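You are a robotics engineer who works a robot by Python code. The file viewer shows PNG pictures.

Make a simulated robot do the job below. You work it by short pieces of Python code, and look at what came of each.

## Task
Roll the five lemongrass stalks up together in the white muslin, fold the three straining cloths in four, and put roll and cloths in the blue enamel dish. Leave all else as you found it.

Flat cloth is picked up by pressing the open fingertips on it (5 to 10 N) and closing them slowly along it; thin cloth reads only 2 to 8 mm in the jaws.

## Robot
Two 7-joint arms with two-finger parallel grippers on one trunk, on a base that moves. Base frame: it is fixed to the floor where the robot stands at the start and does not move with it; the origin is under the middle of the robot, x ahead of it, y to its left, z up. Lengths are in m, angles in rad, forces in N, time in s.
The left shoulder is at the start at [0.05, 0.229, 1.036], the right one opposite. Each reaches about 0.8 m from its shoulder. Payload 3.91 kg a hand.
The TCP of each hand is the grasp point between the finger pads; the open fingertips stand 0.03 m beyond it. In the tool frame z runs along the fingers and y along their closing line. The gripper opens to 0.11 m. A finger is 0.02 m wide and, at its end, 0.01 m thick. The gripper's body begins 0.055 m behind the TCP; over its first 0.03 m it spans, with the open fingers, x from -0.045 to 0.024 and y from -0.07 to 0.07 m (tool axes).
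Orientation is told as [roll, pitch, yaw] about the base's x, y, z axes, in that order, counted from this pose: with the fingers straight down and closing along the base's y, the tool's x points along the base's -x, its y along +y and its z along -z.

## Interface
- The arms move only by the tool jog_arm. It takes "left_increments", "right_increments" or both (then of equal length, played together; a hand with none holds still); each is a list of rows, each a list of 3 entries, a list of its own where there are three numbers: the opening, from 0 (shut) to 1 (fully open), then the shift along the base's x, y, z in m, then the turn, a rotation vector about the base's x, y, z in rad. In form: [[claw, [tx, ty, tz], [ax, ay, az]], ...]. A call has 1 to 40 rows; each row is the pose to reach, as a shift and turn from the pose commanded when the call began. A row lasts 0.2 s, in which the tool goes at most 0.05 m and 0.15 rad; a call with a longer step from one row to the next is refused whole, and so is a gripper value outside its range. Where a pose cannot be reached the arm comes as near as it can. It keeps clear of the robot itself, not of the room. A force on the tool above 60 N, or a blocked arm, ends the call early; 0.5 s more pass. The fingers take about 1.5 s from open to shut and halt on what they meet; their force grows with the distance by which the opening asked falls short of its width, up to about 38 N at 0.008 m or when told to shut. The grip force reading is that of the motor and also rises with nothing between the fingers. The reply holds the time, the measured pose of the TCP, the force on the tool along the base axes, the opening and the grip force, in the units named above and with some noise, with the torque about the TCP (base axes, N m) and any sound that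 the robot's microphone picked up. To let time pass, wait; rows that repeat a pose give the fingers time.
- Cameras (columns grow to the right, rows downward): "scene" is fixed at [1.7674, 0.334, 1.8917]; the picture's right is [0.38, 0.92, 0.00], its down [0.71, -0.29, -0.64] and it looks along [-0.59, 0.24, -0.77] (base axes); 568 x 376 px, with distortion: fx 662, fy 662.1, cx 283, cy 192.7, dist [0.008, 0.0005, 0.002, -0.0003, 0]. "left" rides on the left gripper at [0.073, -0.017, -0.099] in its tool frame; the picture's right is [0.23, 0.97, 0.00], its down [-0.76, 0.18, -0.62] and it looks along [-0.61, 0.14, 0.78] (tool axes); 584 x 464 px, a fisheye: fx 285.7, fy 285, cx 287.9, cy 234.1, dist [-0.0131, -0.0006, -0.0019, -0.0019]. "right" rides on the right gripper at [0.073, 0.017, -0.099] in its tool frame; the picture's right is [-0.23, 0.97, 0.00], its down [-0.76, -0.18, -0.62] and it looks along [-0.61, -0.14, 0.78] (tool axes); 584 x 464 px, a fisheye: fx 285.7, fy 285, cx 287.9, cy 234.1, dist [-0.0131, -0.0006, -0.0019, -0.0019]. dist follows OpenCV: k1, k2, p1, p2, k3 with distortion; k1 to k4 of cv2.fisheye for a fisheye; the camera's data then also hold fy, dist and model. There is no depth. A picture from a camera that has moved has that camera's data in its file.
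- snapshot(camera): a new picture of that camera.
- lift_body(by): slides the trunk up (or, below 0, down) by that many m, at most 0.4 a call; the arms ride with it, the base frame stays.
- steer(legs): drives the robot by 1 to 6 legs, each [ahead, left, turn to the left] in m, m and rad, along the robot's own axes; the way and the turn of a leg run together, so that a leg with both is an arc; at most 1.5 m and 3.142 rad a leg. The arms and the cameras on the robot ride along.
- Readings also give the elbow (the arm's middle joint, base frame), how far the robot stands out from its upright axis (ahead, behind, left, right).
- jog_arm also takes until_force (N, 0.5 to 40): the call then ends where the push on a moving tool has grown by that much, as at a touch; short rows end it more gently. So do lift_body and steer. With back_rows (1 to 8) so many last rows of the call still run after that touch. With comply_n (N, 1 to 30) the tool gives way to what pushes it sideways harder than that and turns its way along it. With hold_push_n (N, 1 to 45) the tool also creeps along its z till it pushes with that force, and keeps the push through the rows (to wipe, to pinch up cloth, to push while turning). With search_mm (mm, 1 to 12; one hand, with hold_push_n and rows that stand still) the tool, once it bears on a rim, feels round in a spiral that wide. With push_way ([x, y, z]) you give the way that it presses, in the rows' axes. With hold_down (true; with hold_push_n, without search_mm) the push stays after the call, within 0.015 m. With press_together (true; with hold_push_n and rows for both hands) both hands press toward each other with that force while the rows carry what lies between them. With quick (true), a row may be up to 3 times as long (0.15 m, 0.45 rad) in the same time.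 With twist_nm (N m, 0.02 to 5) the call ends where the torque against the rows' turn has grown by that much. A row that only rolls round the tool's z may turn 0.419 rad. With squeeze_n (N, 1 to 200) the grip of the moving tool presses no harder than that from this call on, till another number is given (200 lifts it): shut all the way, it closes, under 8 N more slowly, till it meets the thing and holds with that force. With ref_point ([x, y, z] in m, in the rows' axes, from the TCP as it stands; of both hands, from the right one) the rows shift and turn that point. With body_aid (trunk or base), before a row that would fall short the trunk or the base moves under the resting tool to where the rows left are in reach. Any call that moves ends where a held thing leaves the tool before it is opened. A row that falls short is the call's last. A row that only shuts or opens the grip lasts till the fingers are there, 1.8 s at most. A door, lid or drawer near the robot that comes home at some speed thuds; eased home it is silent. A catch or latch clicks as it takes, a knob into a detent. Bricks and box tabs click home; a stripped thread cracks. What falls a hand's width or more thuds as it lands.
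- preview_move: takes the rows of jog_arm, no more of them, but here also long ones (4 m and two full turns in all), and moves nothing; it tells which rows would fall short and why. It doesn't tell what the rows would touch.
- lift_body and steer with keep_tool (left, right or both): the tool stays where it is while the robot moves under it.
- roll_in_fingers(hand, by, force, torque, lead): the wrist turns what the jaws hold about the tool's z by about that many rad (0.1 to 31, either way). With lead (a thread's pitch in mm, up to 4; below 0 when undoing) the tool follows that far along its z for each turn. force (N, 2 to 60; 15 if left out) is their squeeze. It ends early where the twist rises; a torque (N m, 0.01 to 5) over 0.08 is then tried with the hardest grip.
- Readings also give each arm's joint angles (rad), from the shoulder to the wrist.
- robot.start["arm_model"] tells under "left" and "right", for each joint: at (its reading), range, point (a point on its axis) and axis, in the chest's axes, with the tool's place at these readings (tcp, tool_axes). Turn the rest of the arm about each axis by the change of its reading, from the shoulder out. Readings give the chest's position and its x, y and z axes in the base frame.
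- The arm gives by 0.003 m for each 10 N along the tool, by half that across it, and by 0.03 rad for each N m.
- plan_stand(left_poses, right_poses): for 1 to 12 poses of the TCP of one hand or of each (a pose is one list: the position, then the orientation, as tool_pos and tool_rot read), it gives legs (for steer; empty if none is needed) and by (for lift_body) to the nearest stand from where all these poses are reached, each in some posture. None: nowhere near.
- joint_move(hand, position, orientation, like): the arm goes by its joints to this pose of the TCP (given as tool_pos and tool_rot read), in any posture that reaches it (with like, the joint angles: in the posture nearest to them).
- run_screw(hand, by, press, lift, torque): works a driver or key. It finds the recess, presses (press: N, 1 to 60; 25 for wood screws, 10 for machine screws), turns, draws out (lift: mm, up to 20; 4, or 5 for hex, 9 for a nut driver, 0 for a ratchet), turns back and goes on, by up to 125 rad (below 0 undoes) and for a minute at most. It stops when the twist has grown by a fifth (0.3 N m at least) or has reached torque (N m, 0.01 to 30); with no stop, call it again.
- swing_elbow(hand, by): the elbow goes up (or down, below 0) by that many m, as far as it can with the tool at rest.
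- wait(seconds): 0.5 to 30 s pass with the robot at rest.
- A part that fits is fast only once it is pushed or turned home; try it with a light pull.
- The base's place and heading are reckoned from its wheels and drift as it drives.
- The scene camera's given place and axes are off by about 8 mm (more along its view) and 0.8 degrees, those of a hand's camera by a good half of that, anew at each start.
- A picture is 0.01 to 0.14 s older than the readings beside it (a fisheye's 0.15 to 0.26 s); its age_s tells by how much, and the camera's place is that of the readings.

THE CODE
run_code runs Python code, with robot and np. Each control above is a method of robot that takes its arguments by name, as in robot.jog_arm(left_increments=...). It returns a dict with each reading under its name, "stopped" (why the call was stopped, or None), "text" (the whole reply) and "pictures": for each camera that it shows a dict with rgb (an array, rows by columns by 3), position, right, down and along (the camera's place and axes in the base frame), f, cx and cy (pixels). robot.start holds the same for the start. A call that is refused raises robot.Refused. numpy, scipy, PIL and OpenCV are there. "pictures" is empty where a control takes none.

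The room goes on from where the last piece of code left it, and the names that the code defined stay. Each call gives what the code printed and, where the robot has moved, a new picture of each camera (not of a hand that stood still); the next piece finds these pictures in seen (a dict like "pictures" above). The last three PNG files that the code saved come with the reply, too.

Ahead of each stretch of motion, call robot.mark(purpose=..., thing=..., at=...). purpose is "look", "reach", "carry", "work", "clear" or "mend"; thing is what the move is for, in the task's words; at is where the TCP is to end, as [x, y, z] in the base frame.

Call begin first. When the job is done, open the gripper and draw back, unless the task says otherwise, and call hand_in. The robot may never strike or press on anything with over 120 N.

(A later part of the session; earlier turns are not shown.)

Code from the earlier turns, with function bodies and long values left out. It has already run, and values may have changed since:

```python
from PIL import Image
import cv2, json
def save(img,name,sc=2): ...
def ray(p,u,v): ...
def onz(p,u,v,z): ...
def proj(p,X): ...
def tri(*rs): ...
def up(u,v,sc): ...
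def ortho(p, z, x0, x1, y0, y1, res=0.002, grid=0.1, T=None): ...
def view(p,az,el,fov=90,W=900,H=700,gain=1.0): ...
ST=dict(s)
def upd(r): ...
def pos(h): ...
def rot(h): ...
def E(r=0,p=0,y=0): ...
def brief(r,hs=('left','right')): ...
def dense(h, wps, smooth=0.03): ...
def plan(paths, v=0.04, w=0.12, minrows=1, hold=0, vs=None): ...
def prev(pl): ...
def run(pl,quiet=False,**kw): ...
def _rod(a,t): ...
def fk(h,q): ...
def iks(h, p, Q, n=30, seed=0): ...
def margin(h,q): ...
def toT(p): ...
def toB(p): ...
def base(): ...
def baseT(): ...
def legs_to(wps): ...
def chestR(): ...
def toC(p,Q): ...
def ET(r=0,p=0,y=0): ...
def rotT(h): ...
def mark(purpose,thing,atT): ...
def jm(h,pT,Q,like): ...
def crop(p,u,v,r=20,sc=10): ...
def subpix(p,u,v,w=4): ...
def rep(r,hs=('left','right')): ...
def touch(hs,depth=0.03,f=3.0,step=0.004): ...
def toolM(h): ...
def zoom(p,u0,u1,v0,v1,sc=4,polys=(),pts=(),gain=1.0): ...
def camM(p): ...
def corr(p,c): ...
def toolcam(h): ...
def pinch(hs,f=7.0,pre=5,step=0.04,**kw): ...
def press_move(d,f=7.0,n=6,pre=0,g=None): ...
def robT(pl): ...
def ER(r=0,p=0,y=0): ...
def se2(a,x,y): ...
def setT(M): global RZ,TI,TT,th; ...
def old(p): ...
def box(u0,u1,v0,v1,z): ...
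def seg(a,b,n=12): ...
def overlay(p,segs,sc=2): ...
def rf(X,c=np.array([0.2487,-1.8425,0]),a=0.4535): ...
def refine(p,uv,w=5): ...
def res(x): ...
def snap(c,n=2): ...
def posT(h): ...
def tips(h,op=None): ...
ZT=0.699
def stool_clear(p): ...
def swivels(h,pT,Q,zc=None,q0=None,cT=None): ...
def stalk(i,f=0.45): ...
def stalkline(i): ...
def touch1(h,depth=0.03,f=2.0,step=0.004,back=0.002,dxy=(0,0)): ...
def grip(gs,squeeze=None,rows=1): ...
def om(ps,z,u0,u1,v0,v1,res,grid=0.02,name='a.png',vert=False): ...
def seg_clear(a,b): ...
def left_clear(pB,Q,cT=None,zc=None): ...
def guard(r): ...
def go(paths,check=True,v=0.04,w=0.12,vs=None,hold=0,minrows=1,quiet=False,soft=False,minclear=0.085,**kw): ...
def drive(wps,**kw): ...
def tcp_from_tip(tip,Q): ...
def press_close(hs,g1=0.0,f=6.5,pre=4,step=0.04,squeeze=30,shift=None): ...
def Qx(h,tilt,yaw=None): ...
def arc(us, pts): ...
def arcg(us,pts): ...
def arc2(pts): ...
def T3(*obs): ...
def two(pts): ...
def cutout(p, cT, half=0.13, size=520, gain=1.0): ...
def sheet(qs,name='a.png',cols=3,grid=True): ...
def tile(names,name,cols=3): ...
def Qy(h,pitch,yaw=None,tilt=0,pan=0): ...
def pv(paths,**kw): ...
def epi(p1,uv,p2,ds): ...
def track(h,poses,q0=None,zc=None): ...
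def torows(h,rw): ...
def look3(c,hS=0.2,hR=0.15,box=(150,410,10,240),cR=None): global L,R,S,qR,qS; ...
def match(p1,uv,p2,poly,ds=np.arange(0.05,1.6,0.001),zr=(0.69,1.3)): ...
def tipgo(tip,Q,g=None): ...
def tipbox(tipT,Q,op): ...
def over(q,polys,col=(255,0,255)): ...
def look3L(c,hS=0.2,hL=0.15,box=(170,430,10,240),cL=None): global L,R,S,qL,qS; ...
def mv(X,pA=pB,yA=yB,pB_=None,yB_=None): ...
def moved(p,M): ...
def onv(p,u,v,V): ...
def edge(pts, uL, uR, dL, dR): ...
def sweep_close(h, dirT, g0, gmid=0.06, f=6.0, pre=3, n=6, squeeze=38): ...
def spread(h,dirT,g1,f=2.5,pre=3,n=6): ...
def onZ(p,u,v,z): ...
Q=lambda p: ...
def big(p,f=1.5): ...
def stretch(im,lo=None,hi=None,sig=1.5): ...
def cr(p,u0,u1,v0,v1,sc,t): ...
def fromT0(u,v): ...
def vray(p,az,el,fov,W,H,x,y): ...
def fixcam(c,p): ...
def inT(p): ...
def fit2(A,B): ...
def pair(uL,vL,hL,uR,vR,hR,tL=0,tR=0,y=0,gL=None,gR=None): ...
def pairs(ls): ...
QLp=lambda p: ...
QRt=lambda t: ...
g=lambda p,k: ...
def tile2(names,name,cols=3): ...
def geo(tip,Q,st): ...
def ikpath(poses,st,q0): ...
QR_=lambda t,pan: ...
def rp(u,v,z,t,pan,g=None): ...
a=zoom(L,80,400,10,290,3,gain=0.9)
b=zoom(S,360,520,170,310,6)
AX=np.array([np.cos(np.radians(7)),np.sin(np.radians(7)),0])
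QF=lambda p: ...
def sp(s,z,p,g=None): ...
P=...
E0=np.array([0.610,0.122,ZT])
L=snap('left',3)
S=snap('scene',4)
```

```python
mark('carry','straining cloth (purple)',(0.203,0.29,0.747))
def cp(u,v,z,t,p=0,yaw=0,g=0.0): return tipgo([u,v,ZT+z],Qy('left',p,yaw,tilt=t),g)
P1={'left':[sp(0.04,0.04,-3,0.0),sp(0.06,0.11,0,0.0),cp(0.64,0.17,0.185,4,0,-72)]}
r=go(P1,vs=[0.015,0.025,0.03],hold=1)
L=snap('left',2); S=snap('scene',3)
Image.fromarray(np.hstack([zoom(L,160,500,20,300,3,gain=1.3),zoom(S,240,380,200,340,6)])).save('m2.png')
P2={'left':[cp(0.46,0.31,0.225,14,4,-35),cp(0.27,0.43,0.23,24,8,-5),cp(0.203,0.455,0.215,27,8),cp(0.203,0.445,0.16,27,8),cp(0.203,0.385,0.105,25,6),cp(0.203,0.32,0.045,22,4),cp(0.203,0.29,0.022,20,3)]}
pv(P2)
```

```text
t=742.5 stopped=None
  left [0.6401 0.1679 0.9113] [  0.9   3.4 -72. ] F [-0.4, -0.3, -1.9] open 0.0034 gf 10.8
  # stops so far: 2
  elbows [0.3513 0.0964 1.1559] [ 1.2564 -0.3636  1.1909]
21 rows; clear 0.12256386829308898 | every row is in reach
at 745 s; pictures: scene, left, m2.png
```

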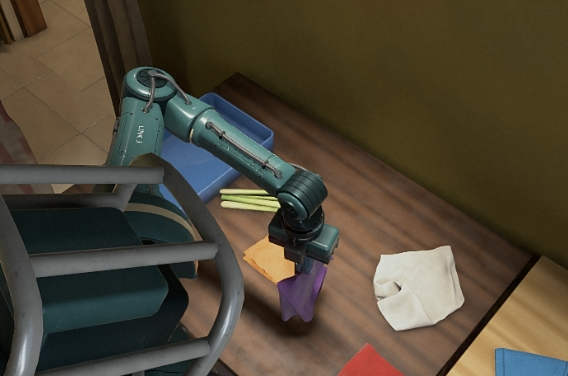

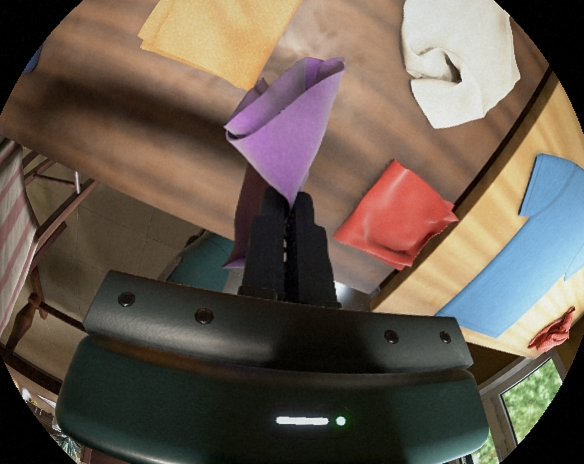

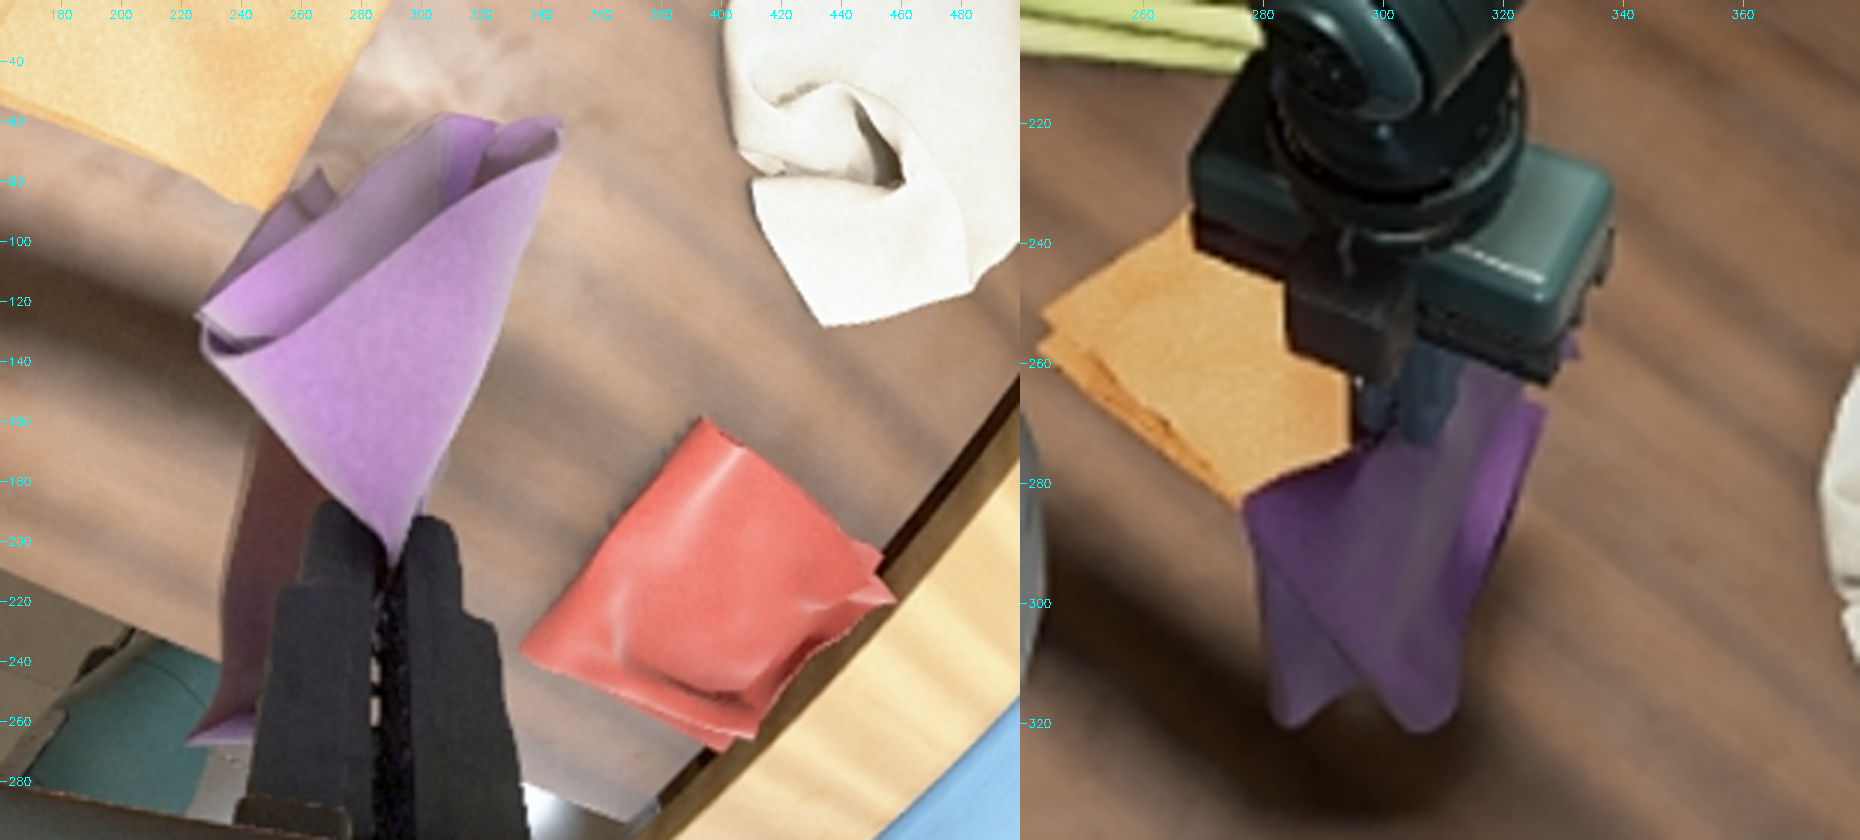

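```python
P2={'left':[cp(0.46,0.31,0.225,14,4,-35),cp(0.27,0.42,0.232,24,8,-5),cp(0.203,0.45,0.22,27,8),cp(0.203,0.445,0.17,27,8)]}
r=go(P2,vs=[0.04,0.04,0.028,0.018],w=0.12,hold=1)
L=snap('left',2); S=snap('scene',3)
Image.fromarray(np.hstack([zoom(L,120,460,20,300,3,gain=1.3),zoom(S,150,290,50,190,6)])).save('m2.png')
```

```text
t=748.6 stopped=None
  left [0.2068 0.4319 0.8952] [27.2  7.3  3.8] F [-0.4, 0.1, -2.1] open 0.0034 gf 10.5
  # stops so far: 2
  elbows [0.3395 0.0851 1.1669] [ 1.2565 -0.3637  1.19  ]
at 749 s; pictures: scene, left, m2.png
```

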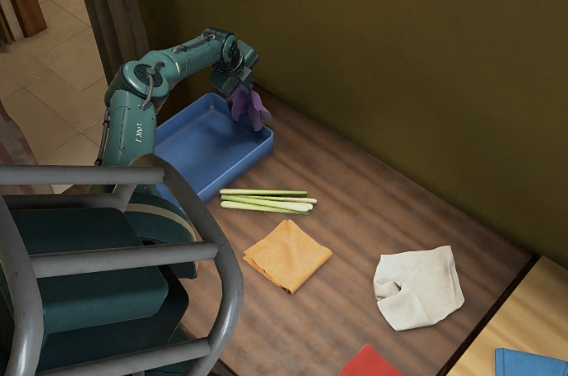

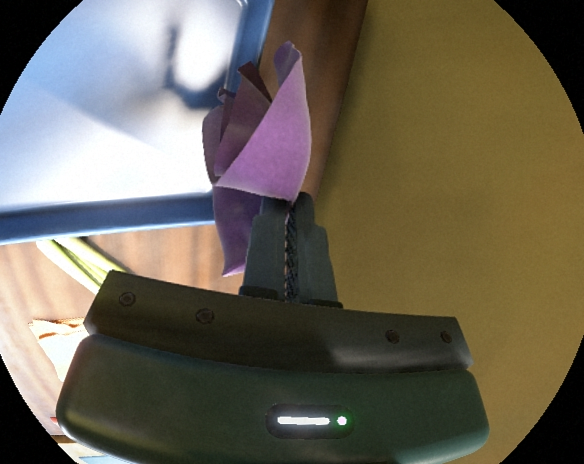

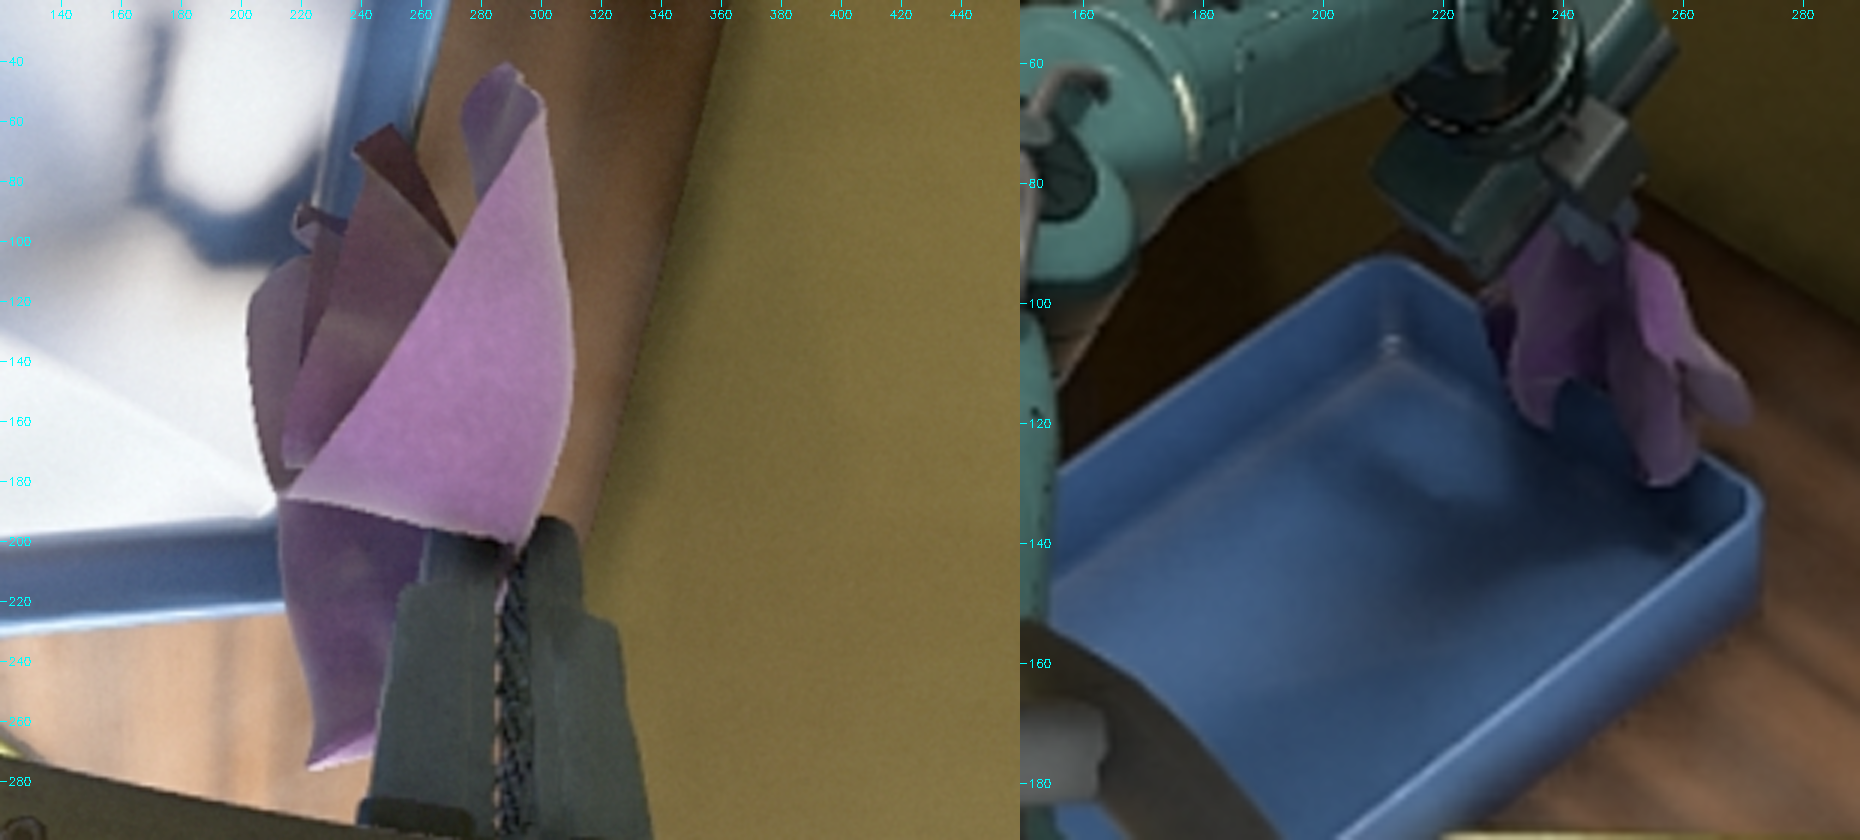

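```python
P={'left':[cp(0.203,0.41,0.142,27,8),cp(0.203,0.355,0.095,27,6),cp(0.203,0.31,0.062,27,4)]}
r=go(P,v=0.018,w=0.1,hold=1)
L=snap('left',2); S=snap('scene',3)
Image.fromarray(np.hstack([zoom(L,120,460,20,300,3,gain=1.3),zoom(S,150,290,50,190,6)])).save('m2.png')
```

```text
t=751.8 stopped=None
  left [0.2051 0.2964 0.788 ] [26.9  3.8  1.6] F [-0.6, 0.1, -1.8] open 0.0034 gf 10.9
  # stops so far: 2
  elbows [0.3059 0.0369 1.1871] [ 1.2562 -0.3635  1.1911]
at 752 s; pictures: scene, left, m2.png
```

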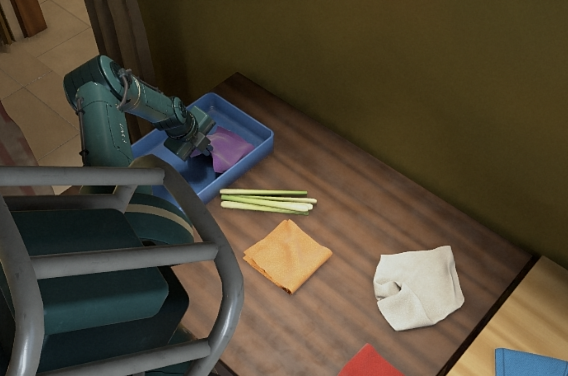

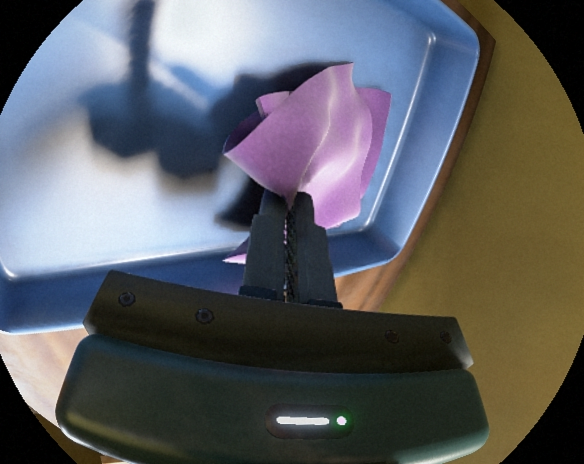

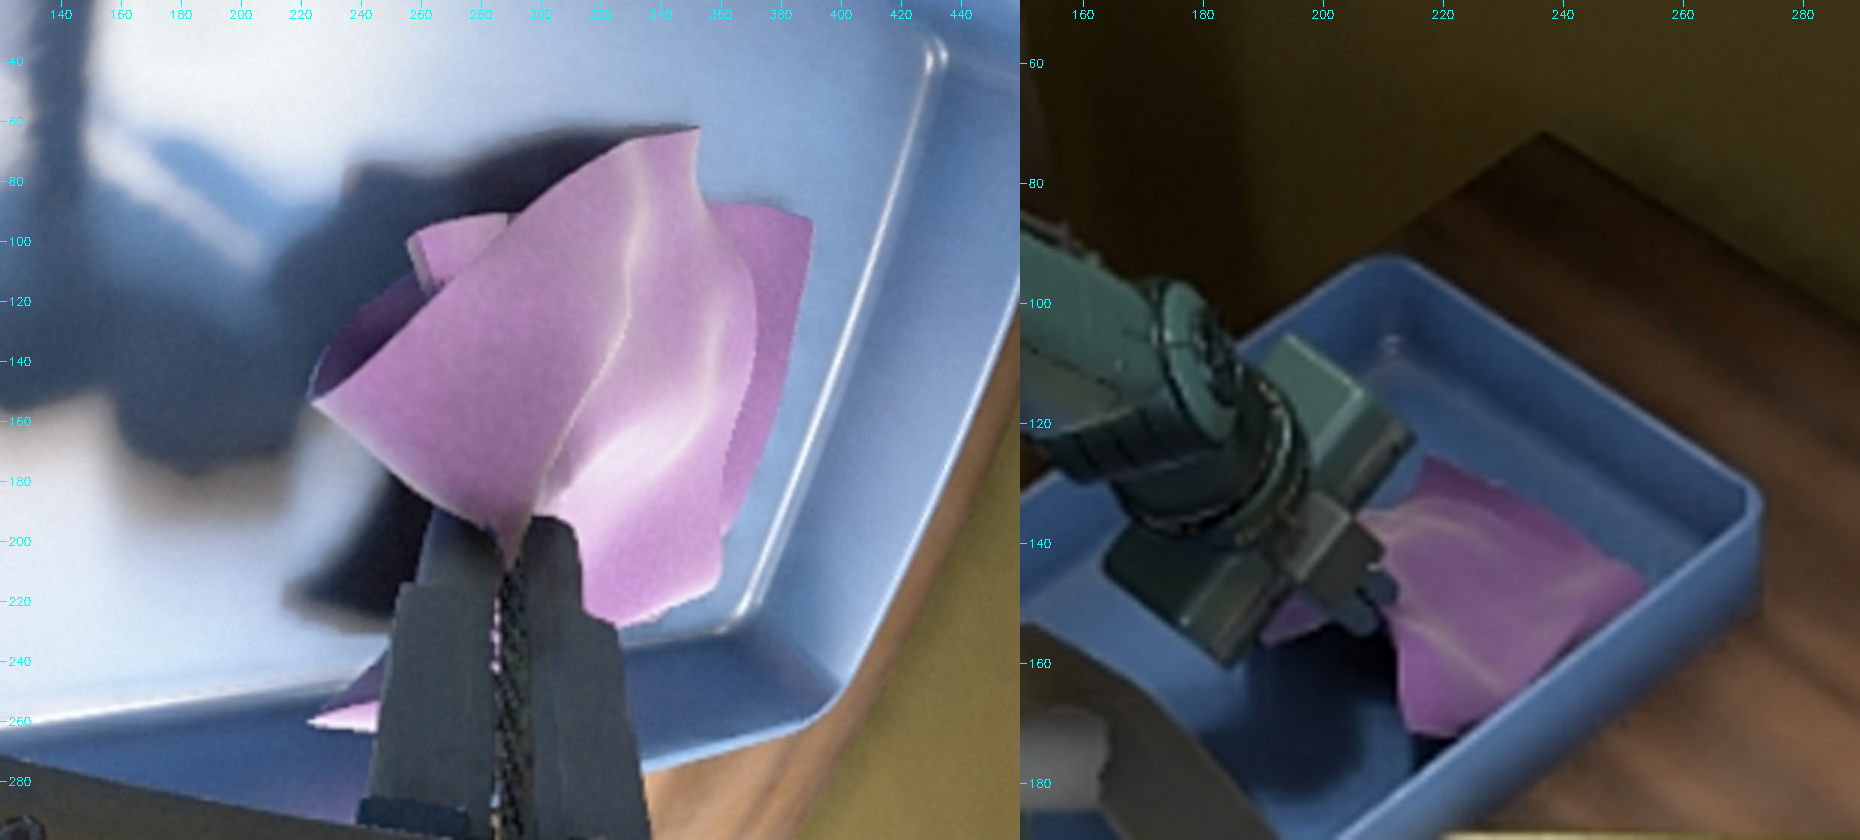

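```python
P={'left':[cp(0.203,0.283,0.040,26,3),cp(0.203,0.268,0.022,24,2)]}
r=go(P,v=0.012,w=0.1,hold=1)
L=snap('left',2); S=snap('scene',3)
Image.fromarray(np.hstack([zoom(L,120,460,20,300,3,gain=1.3),zoom(S,150,290,70,210,6)])).save('m2.png')
```

```text
t=755.4 stopped=None
  left [0.2045 0.2552 0.7479] [24.2  1.5  1.1] F [-0.5, 0.0, -1.8] open 0.0034 gf 10.9
  # stops so far: 2
  elbows [ 0.3192 -0.0864  1.0151] [ 1.2564 -0.3635  1.1931]
at 755 s; pictures: scene, left, m2.png
```

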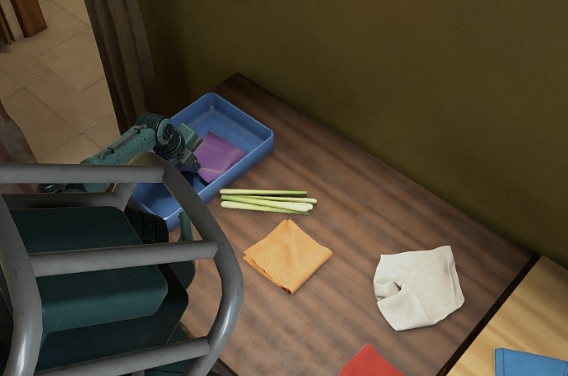

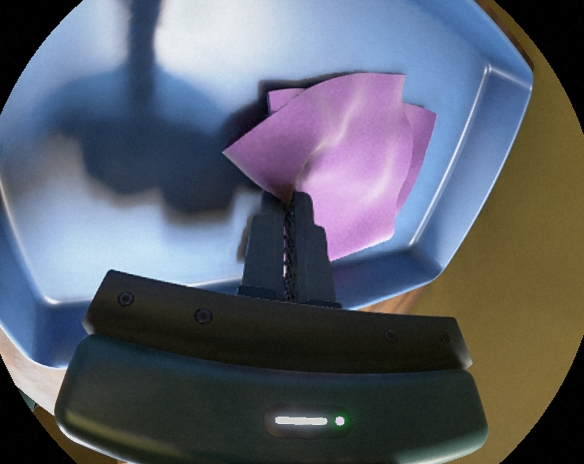

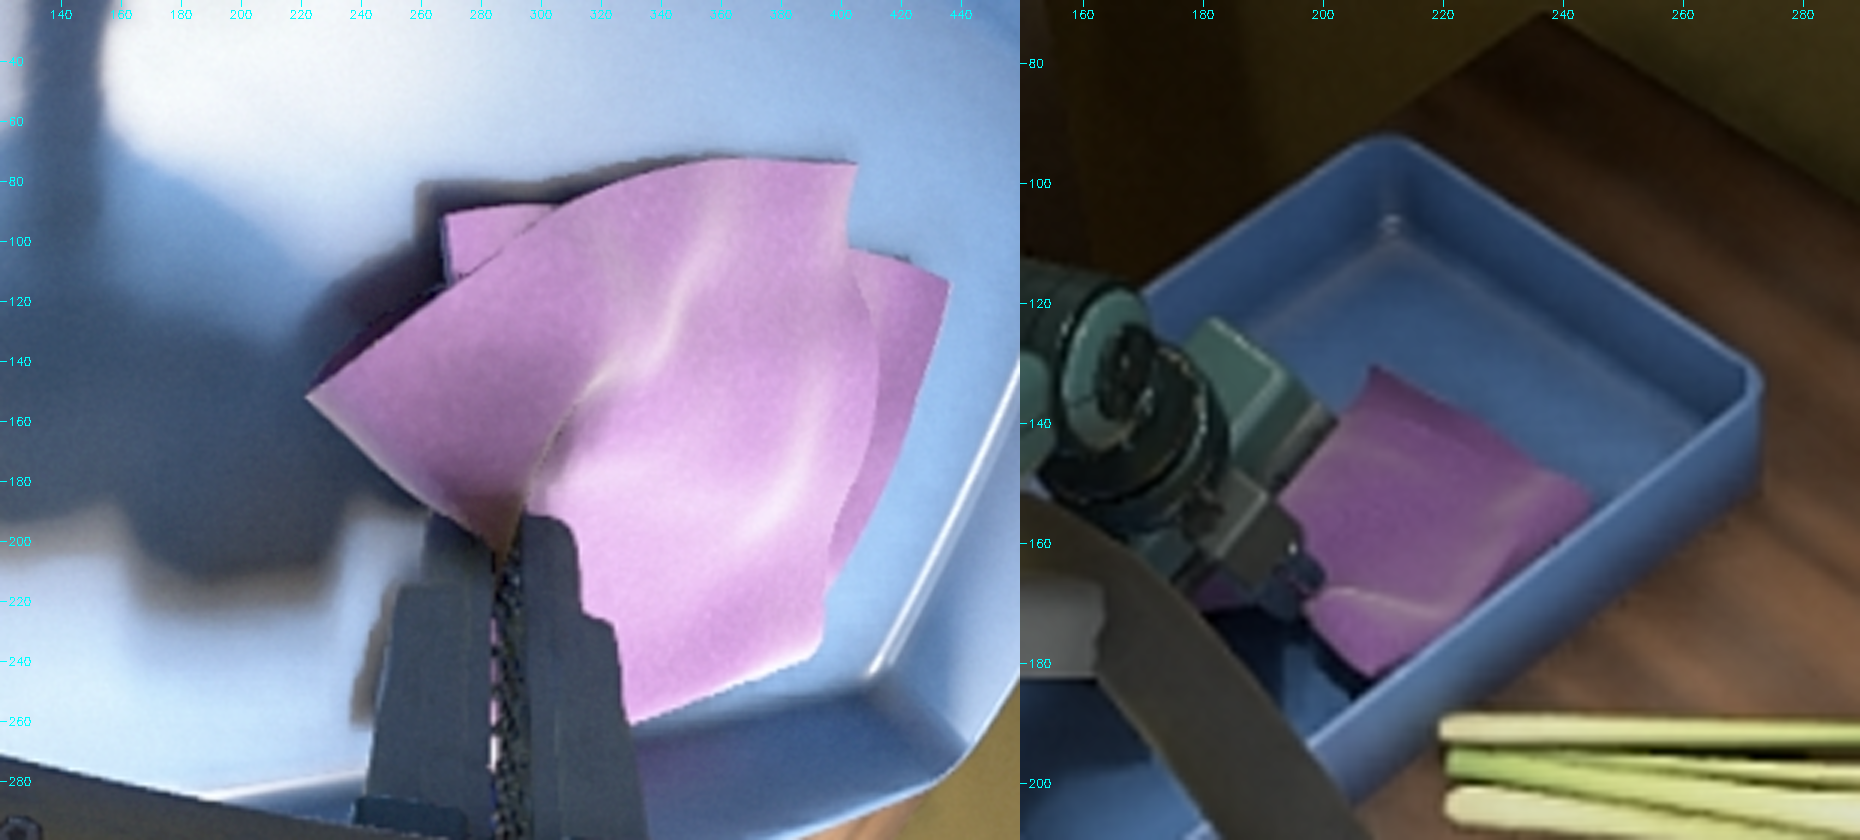

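```python
print(ST['left_joint angles'])
mark('clear','straining cloth (purple)',(0.24,0.27,0.86))
P={'left':[cp(0.203,0.262,0.024,23,2,0,0.17),cp(0.203,0.245,0.024,15,3,0,0.17),cp(0.203,0.232,0.032,10,5,0,0.17),cp(0.21,0.24,0.07,8,8,0,0.2),cp(0.24,0.29,0.13,5,10,-5,0.3)]}
pv(P,vs=[0.002,0.01,0.01,0.02,0.03],w=0.08)
r=go(P,vs=[0.002,0.01,0.01,0.02,0.03],w=0.08,hold=1)
print(ST['left_joint angles'])
L=snap('left',4); S=snap('scene',4)
Image.fromarray(np.hstack([zoom(L,160,500,0,280,3,gain=1.3),zoom(S,150,290,70,210,6)])).save('m2.png')
om([L,S],ZT+0.01,0.08,0.32,0.20,0.46,0.0004,0.02,'m1.png')
```

```text
[2.44, 2.382, -2.302, 1.115, 1.182, -0.881, -1.953]
12 rows; clear 0.09816834396958869 | every row is in reach
t=758.5 stopped=None
  left [0.2449 0.288  0.8588] [ 4.2 10.3 -4.2] F [-0.6, -0.2, -1.7] open 0.0339 gf 0.1
  # stops so far: 2
  elbows [ 0.2954 -0.0257  1.0892] [ 1.2564 -0.3635  1.1931]
[2.285, 2.068, -2.271, 1.306, 1.098, -1.361, -1.616]
at 759 s; pictures: scene, left, m2.png, m1.png
```

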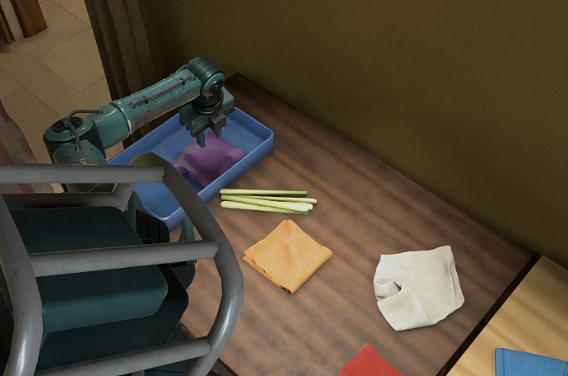

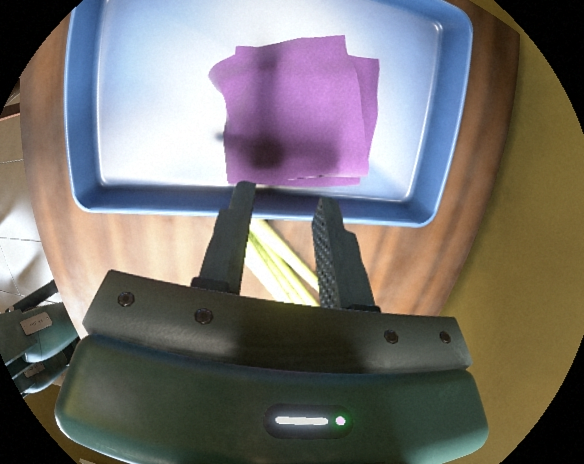

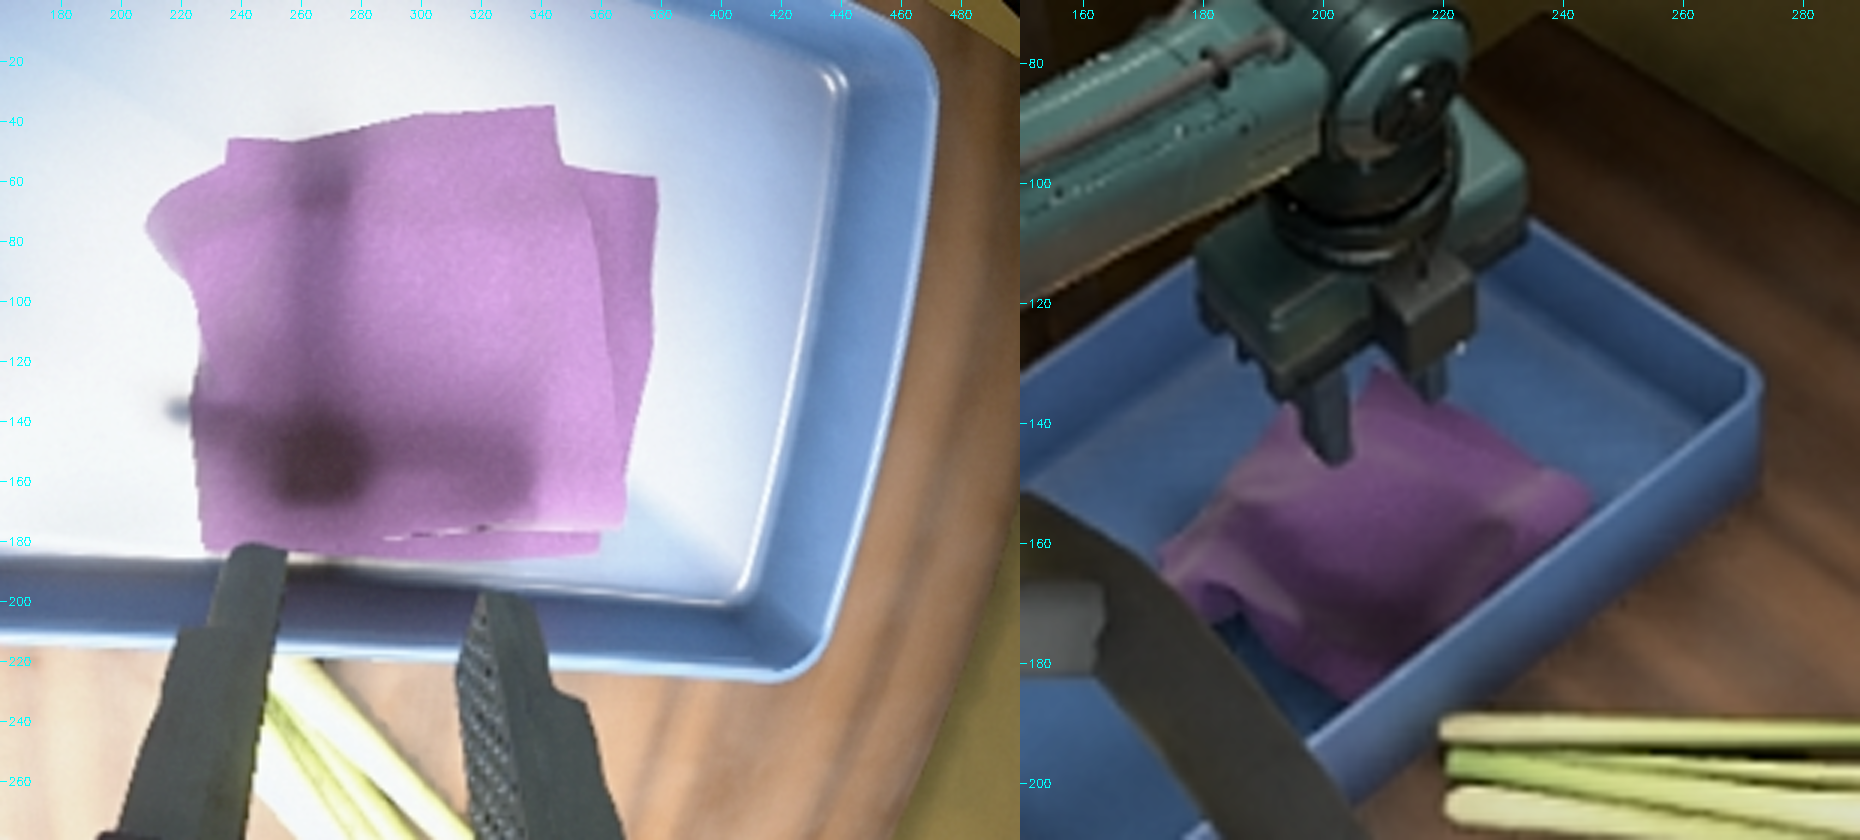

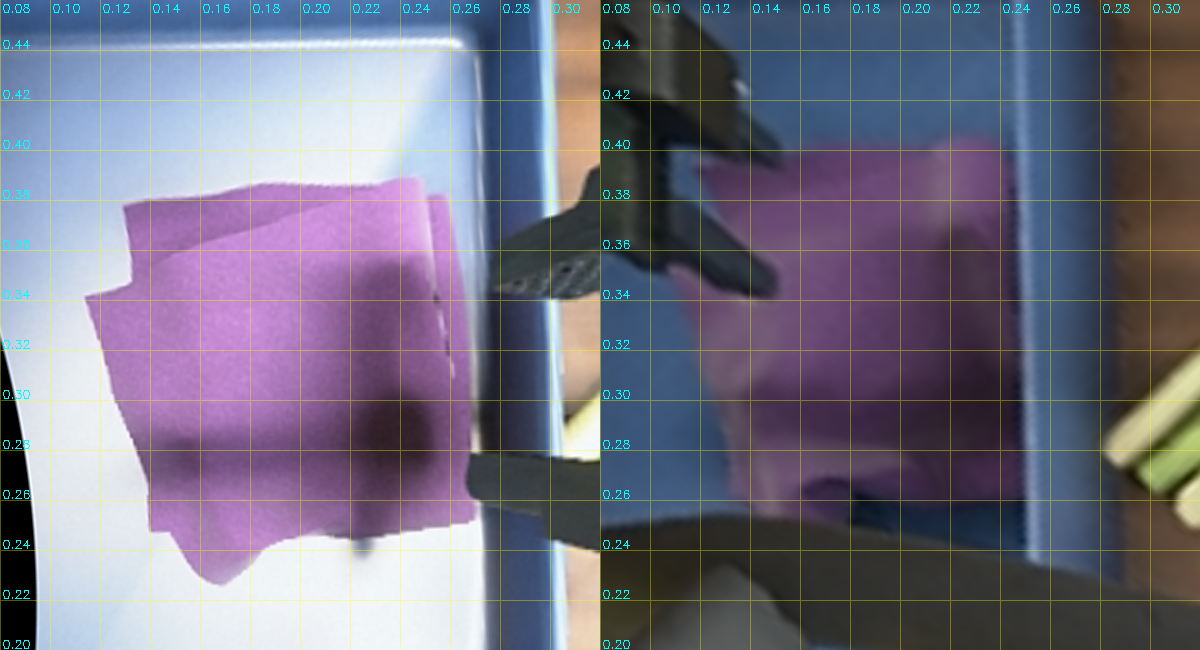

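```python
L=snap('left',10); S=snap('scene',12)
c=[0.18,0.30,ZT+0.012]
qL=cutout(L,c,0.11,800,0.8); qS=cutout(S,c,0.11,800,1.3)
def enh(q):
    im=q['rgb'].astype(np.float32); g=im.mean(2); lo=cv2.GaussianBlur(g,(0,0),25); q=dict(q); q['rgb']=np.clip(im+2.5*(cv2.GaussianBlur(g,(0,0),2)-lo)[...,None],0,255).astype(np.uint8); return q
sheet([enh(qL),enh(qS)],'m1.png',2)
print(toT(L['position']))
```

```text
[0.1816 0.2682 0.9707]
at 759 s; pictures: m1.png
```

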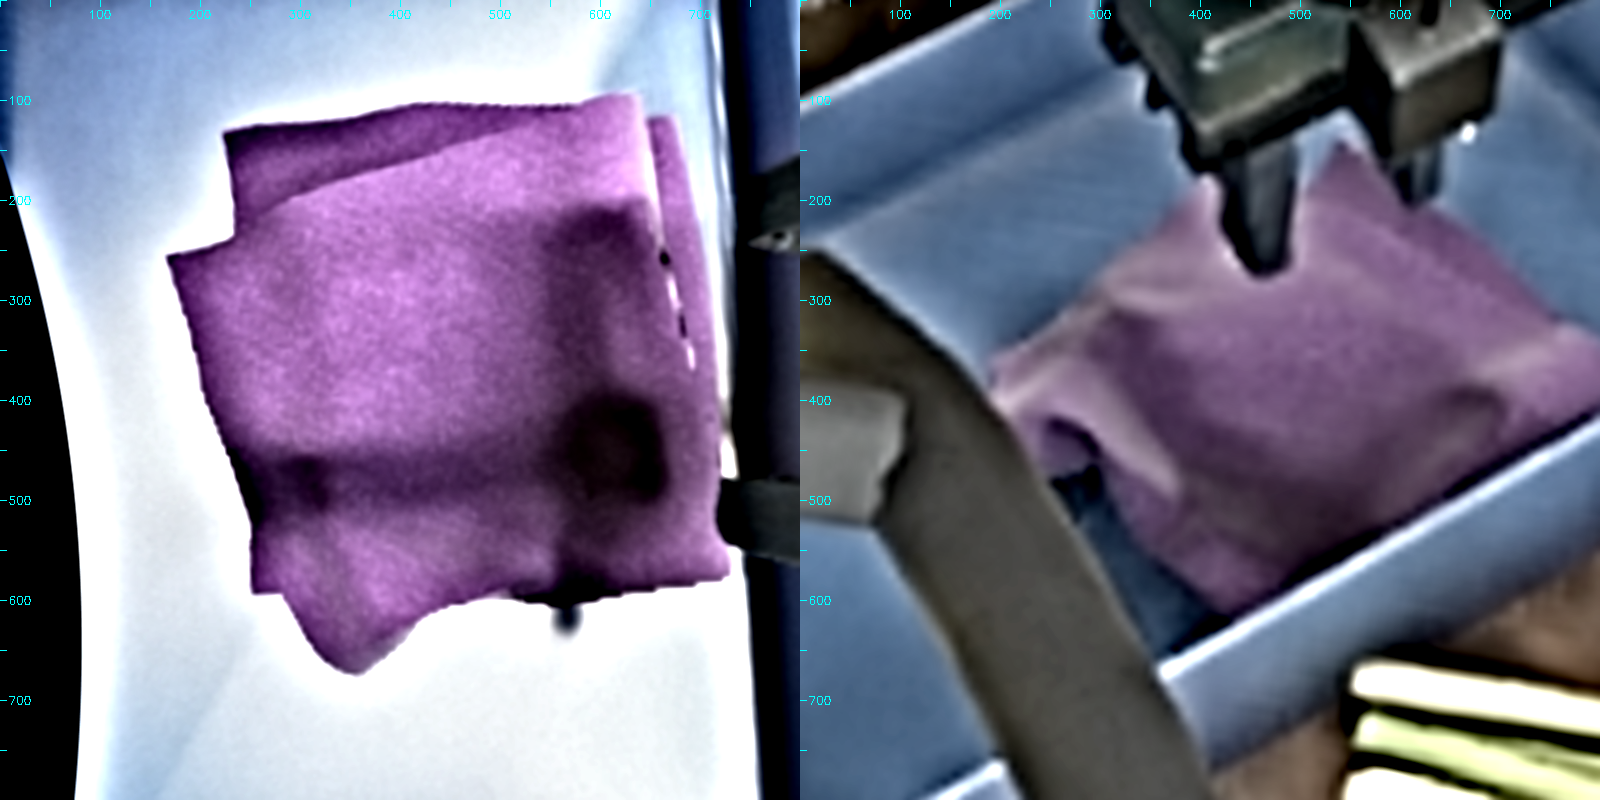

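```python
mark('mend','straining cloth (purple): stroke the shoulder flat',(0.138,0.245,0.741))
P={'left':[cp(0.19,0.25,0.075,0,6,0,0.1),cp(0.168,0.233,0.035,0,4,0,0.02),cp(0.167,0.233,0.017,0,4,0,0.02)]}
pv(P)
r=go(P,vs=[0.03,0.02,0.01],w=0.08)
r=press_move({'left':(-0.030,0.012)},f=3.0,n=6,pre=4)
L=snap('left',3); S=snap('scene',4)
Image.fromarray(np.hstack([zoom(L,200,540,40,320,3,gain=1.1),zoom(S,130,270,70,210,6)])).save('m2.png')
```

```text
5 rows; clear 0.12000892520739369 | every row is in reach
t=760.8 stopped=None
  left [0.1694 0.2325 0.7451] [ 0.1  4.2 -0.3] F [-0.2, -0.4, -1.5] open 0.0028 gf 0.0
  # stops so far: 2
  elbows [ 0.3268 -0.013   1.0321] [ 1.2564 -0.3635  1.1931]
t=762.9 stopped=None
  left [0.1473 0.2404 0.7339] [0.2 3.9 0. ] F [0.1, 0.4, 1.6] open 0.002 gf 0.1
  # left hand out of reach, approached as far as the arm can: row 9 (row 9: joint 1, 3 at its end (1 is at the shoulder); short by 0.004 m and 0.0 rad)
  # stops so far: 2
at 763 s; pictures: scene, left, m2.png
```

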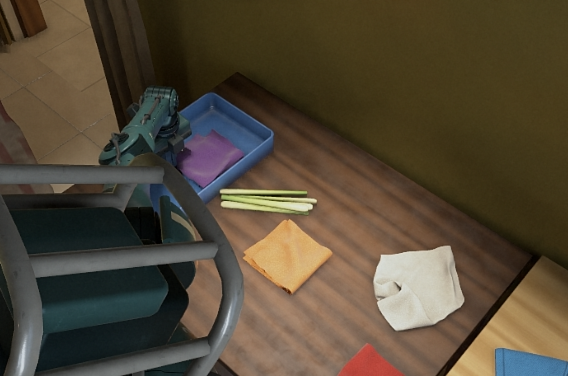

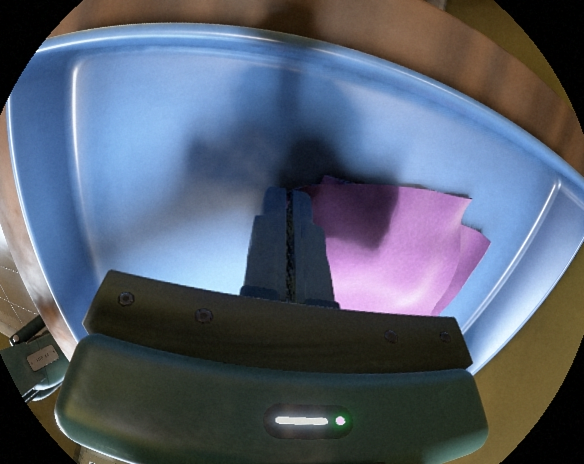

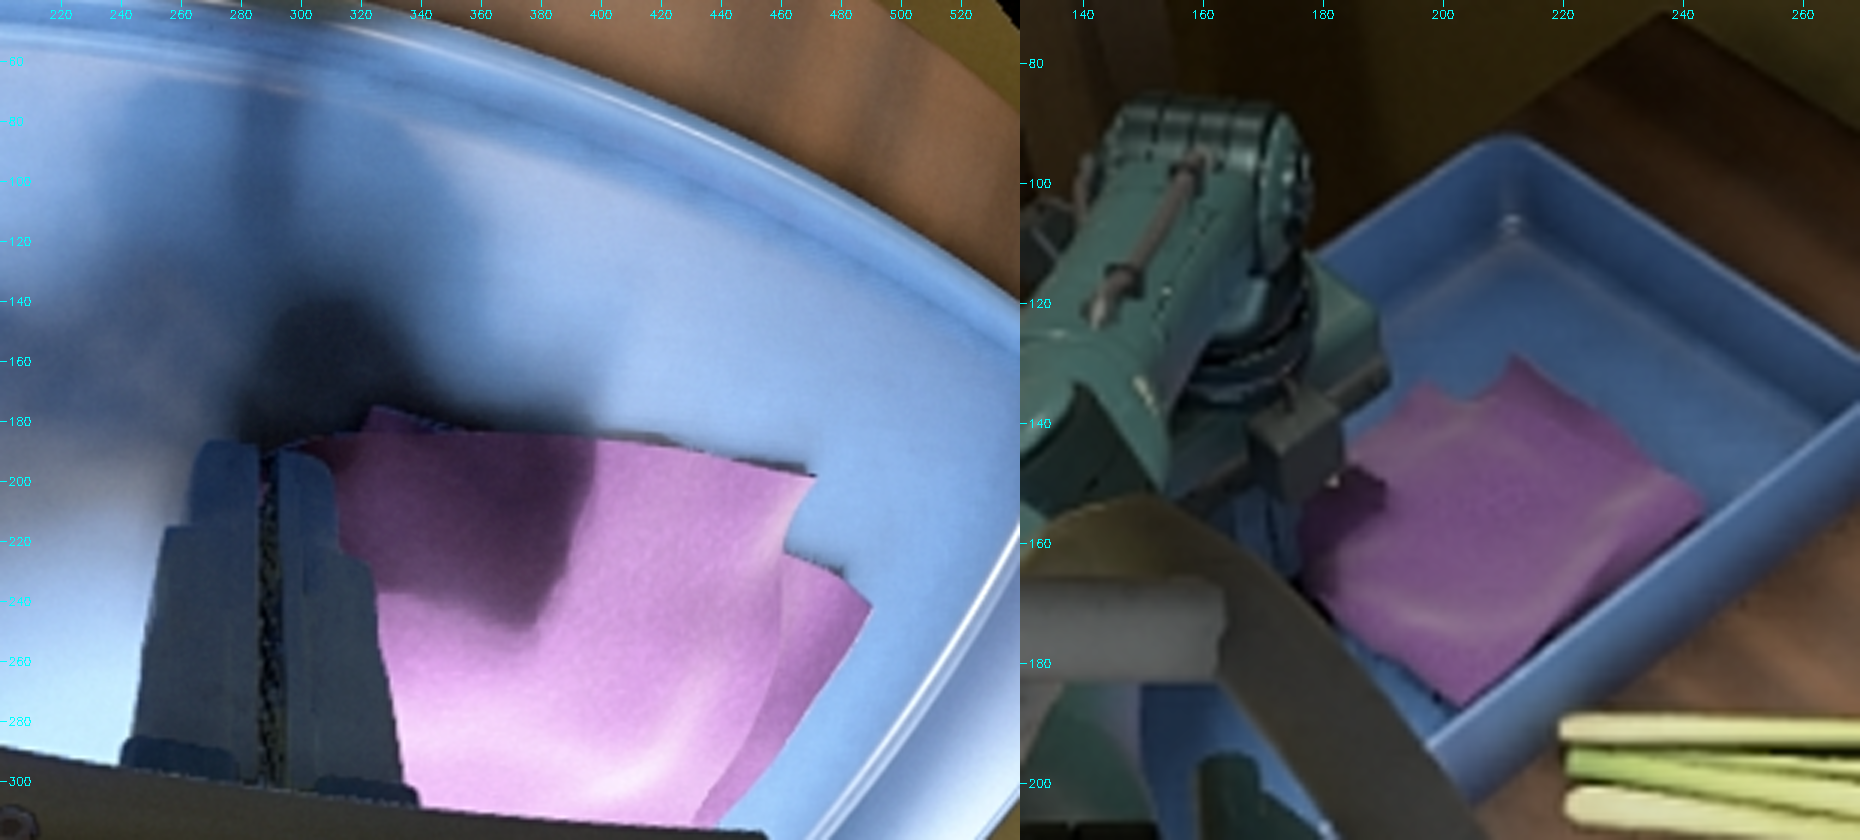

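```python
for nm,uv in (('top',(471,198)),('inner',(490,242)),('inner spine',(323,175)),('notch',(461,223))):
    print(nm,toT(onz(L,*uv,ZT+0.004)))
print(ST['left_joint angles'],toT(ST['left_elbow']),ST['chest position'])
om([L,S],ZT+0.005,0.08,0.32,0.20,0.46,0.0004,0.02,'m1.png')
print(T3((L,471,198),(S,196,133)),T3((L,490,242),(S,212,128.5)))
```

```text
top [0.113  0.3544 0.703 ]
inner [0.1401 0.3956 0.703 ]
inner spine [0.1237 0.2566 0.703 ]
notch [0.1318 0.3568 0.703 ]
[2.96, 2.096, -2.578, 0.351, 1.011, -1.159, -2.241] [0.3501 0.0383 1.0401] [1.1308, 0.2011, 1.1869]
(array([0.11  , 0.3552, 0.7122]), array([0.0072, 0.0072])) (array([0.1331, 0.3894, 0.7175]), array([0.008, 0.008]))
at 763 s; pictures: m1.png
```

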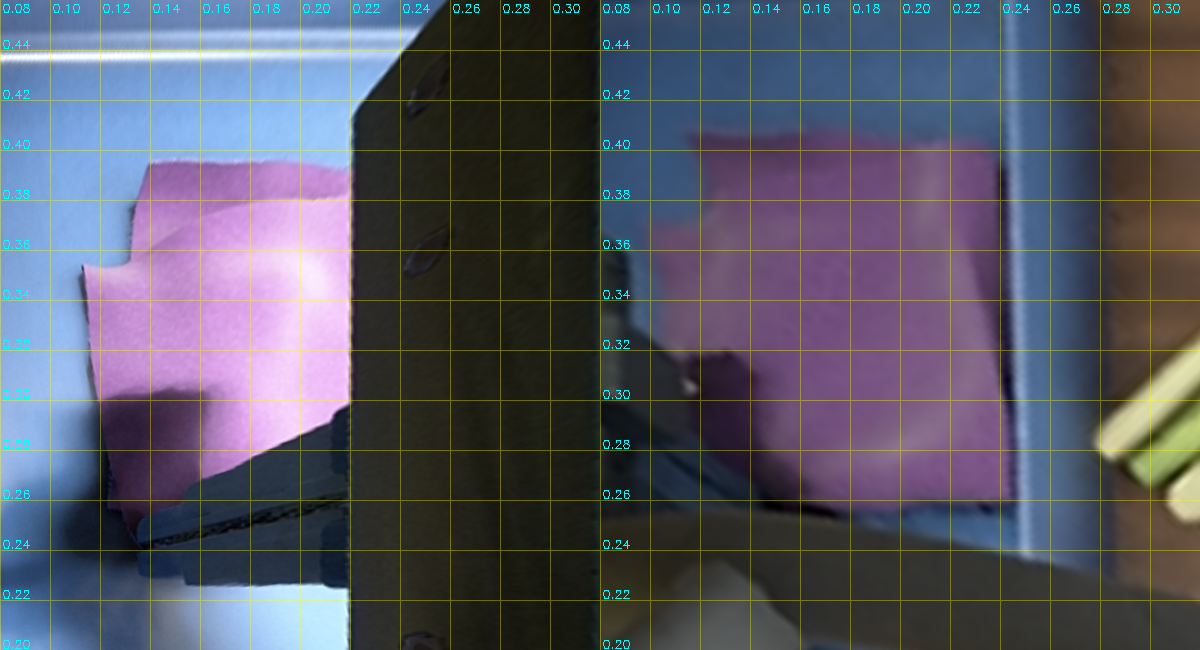

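```python
mark('mend','straining cloth (purple): slide it off the wall',(0.185,0.315,0.742))
P={'left':[cp(0.147,0.241,0.03,0,6,0,0.02),cp(0.19,0.28,0.06,2,8,40,0.25),cp(0.218,0.315,0.05,3,5,88,0.4),cp(0.218,0.317,0.024,3,3,90,0.4)]}
pv(P,w=0.12)
r=go(P,vs=[0.015,0.03,0.03,0.015],w=0.12,hold=1)
print(ST['left_joint angles'])
L=snap('left',3); S=snap('scene',4)
om([L,S],ZT+0.005,0.08,0.32,0.20,0.46,0.0004,0.02,'m1.png')
pv({'left':[cp(0.218,0.317,0.008,3,3,90,0.4),cp(0.183,0.317,0.008,3,3,90,0.4)]},v=0.008)
```

```text
16 rows; clear 0.1520282870696634 | left hand would fall short: row 15, 16 (row 15: joint 1, 3 at its end (1 is at the shoulder); short by 0.007 m and 0.052 rad; another posture of the arm reaches the last pose; with body_aid the robot looks for a place from which the rows are in reach)
NOT RUN: left hand would fall short: row 16, 17, 18, 19 (row 16: joint 1, 3 at its end (1 is at the shoulder); short by 0.005 m and 0.035 rad; another posture of the arm reaches the last pose; with body_aid the robot looks for a place from which the rows are in reach)
Traceback (most recent call last):
  File "code270", line 4, in <module>
    r=go(P,vs=[0.015,0.03,0.03,0.015],w=0.12,hold=1)
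  File "code56", line 32, in go
    print('NOT RUN:',t); raise RuntimeError('preview')
                         ^^^^^^^^^^^^^^^^^^^^^^^^^^^^^
RuntimeError: preview
at 763 s; pictures: scene
```

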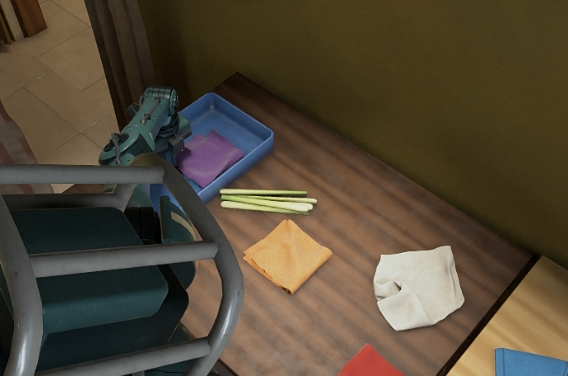

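```python
P={'left':[cp(0.149,0.241,0.035,0,7,0,0.02),cp(0.19,0.275,0.085,3,8,40,0.25),cp(0.218,0.315,0.11,5,5,88,0.4)]}
pv(P,w=0.12)
r=go(P,vs=[0.015,0.03,0.03],w=0.12)
print(ST['left_joint angles'])
r=upd(robot.swing_elbow(hand='left',by=0.09)); rep(r,['left']); print(ST['left_joint angles'],toT(ST['left_elbow'])); guard(r)
r=upd(robot.lift_body(by=-0.05)); rep(r,['left']); guard(r)
L=snap('left',3); S=snap('scene',4)
om([L,S],ZT+0.005,0.08,0.32,0.20,0.46,0.0004,0.02,'m1.png')
pv({'left':[cp(0.218,0.317,0.008,5,3,90,0.4),cp(0.183,0.317,0.008,5,3,90,0.4)]},v=0.008)
```

```text
15 rows; clear 0.13407204680300108 | every row is in reach
t=766.6 stopped=None
  left [0.2198 0.3136 0.836 ] [ 5.2 -4.6 87.9] F [-0.4, -0.3, -1.6] open 0.0431 gf 0.0
  # stops so far: 2
  elbows [0.3385 0.0154 1.0361] [ 1.2564 -0.3635  1.1931]
[2.824, 2.136, -2.34, 0.962, 0.838, -1.47, -0.325]
t=768.0 stopped=None
  left [0.2199 0.3133 0.8362] [ 5.  -4.4 88.1] F [-0.3, 0.0, -1.6] open 0.0431 gf 0.1
  # stops so far: 2
[2.274, 1.861, -2.532, 0.962, 1.497, -1.145, -0.176] [0.3054 0.0223 1.1229]
t=769.2 stopped=None
  left [0.2201 0.3135 0.7862] [ 5.  -4.4 88.1] F [-0.4, -0.1, -1.7] open 0.0431 gf 0.1
  # stops so far: 2
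12 rows; clear 0.15844674596094488 | every row is in reach
at 769 s; pictures: scene, right, left, m1.png
```

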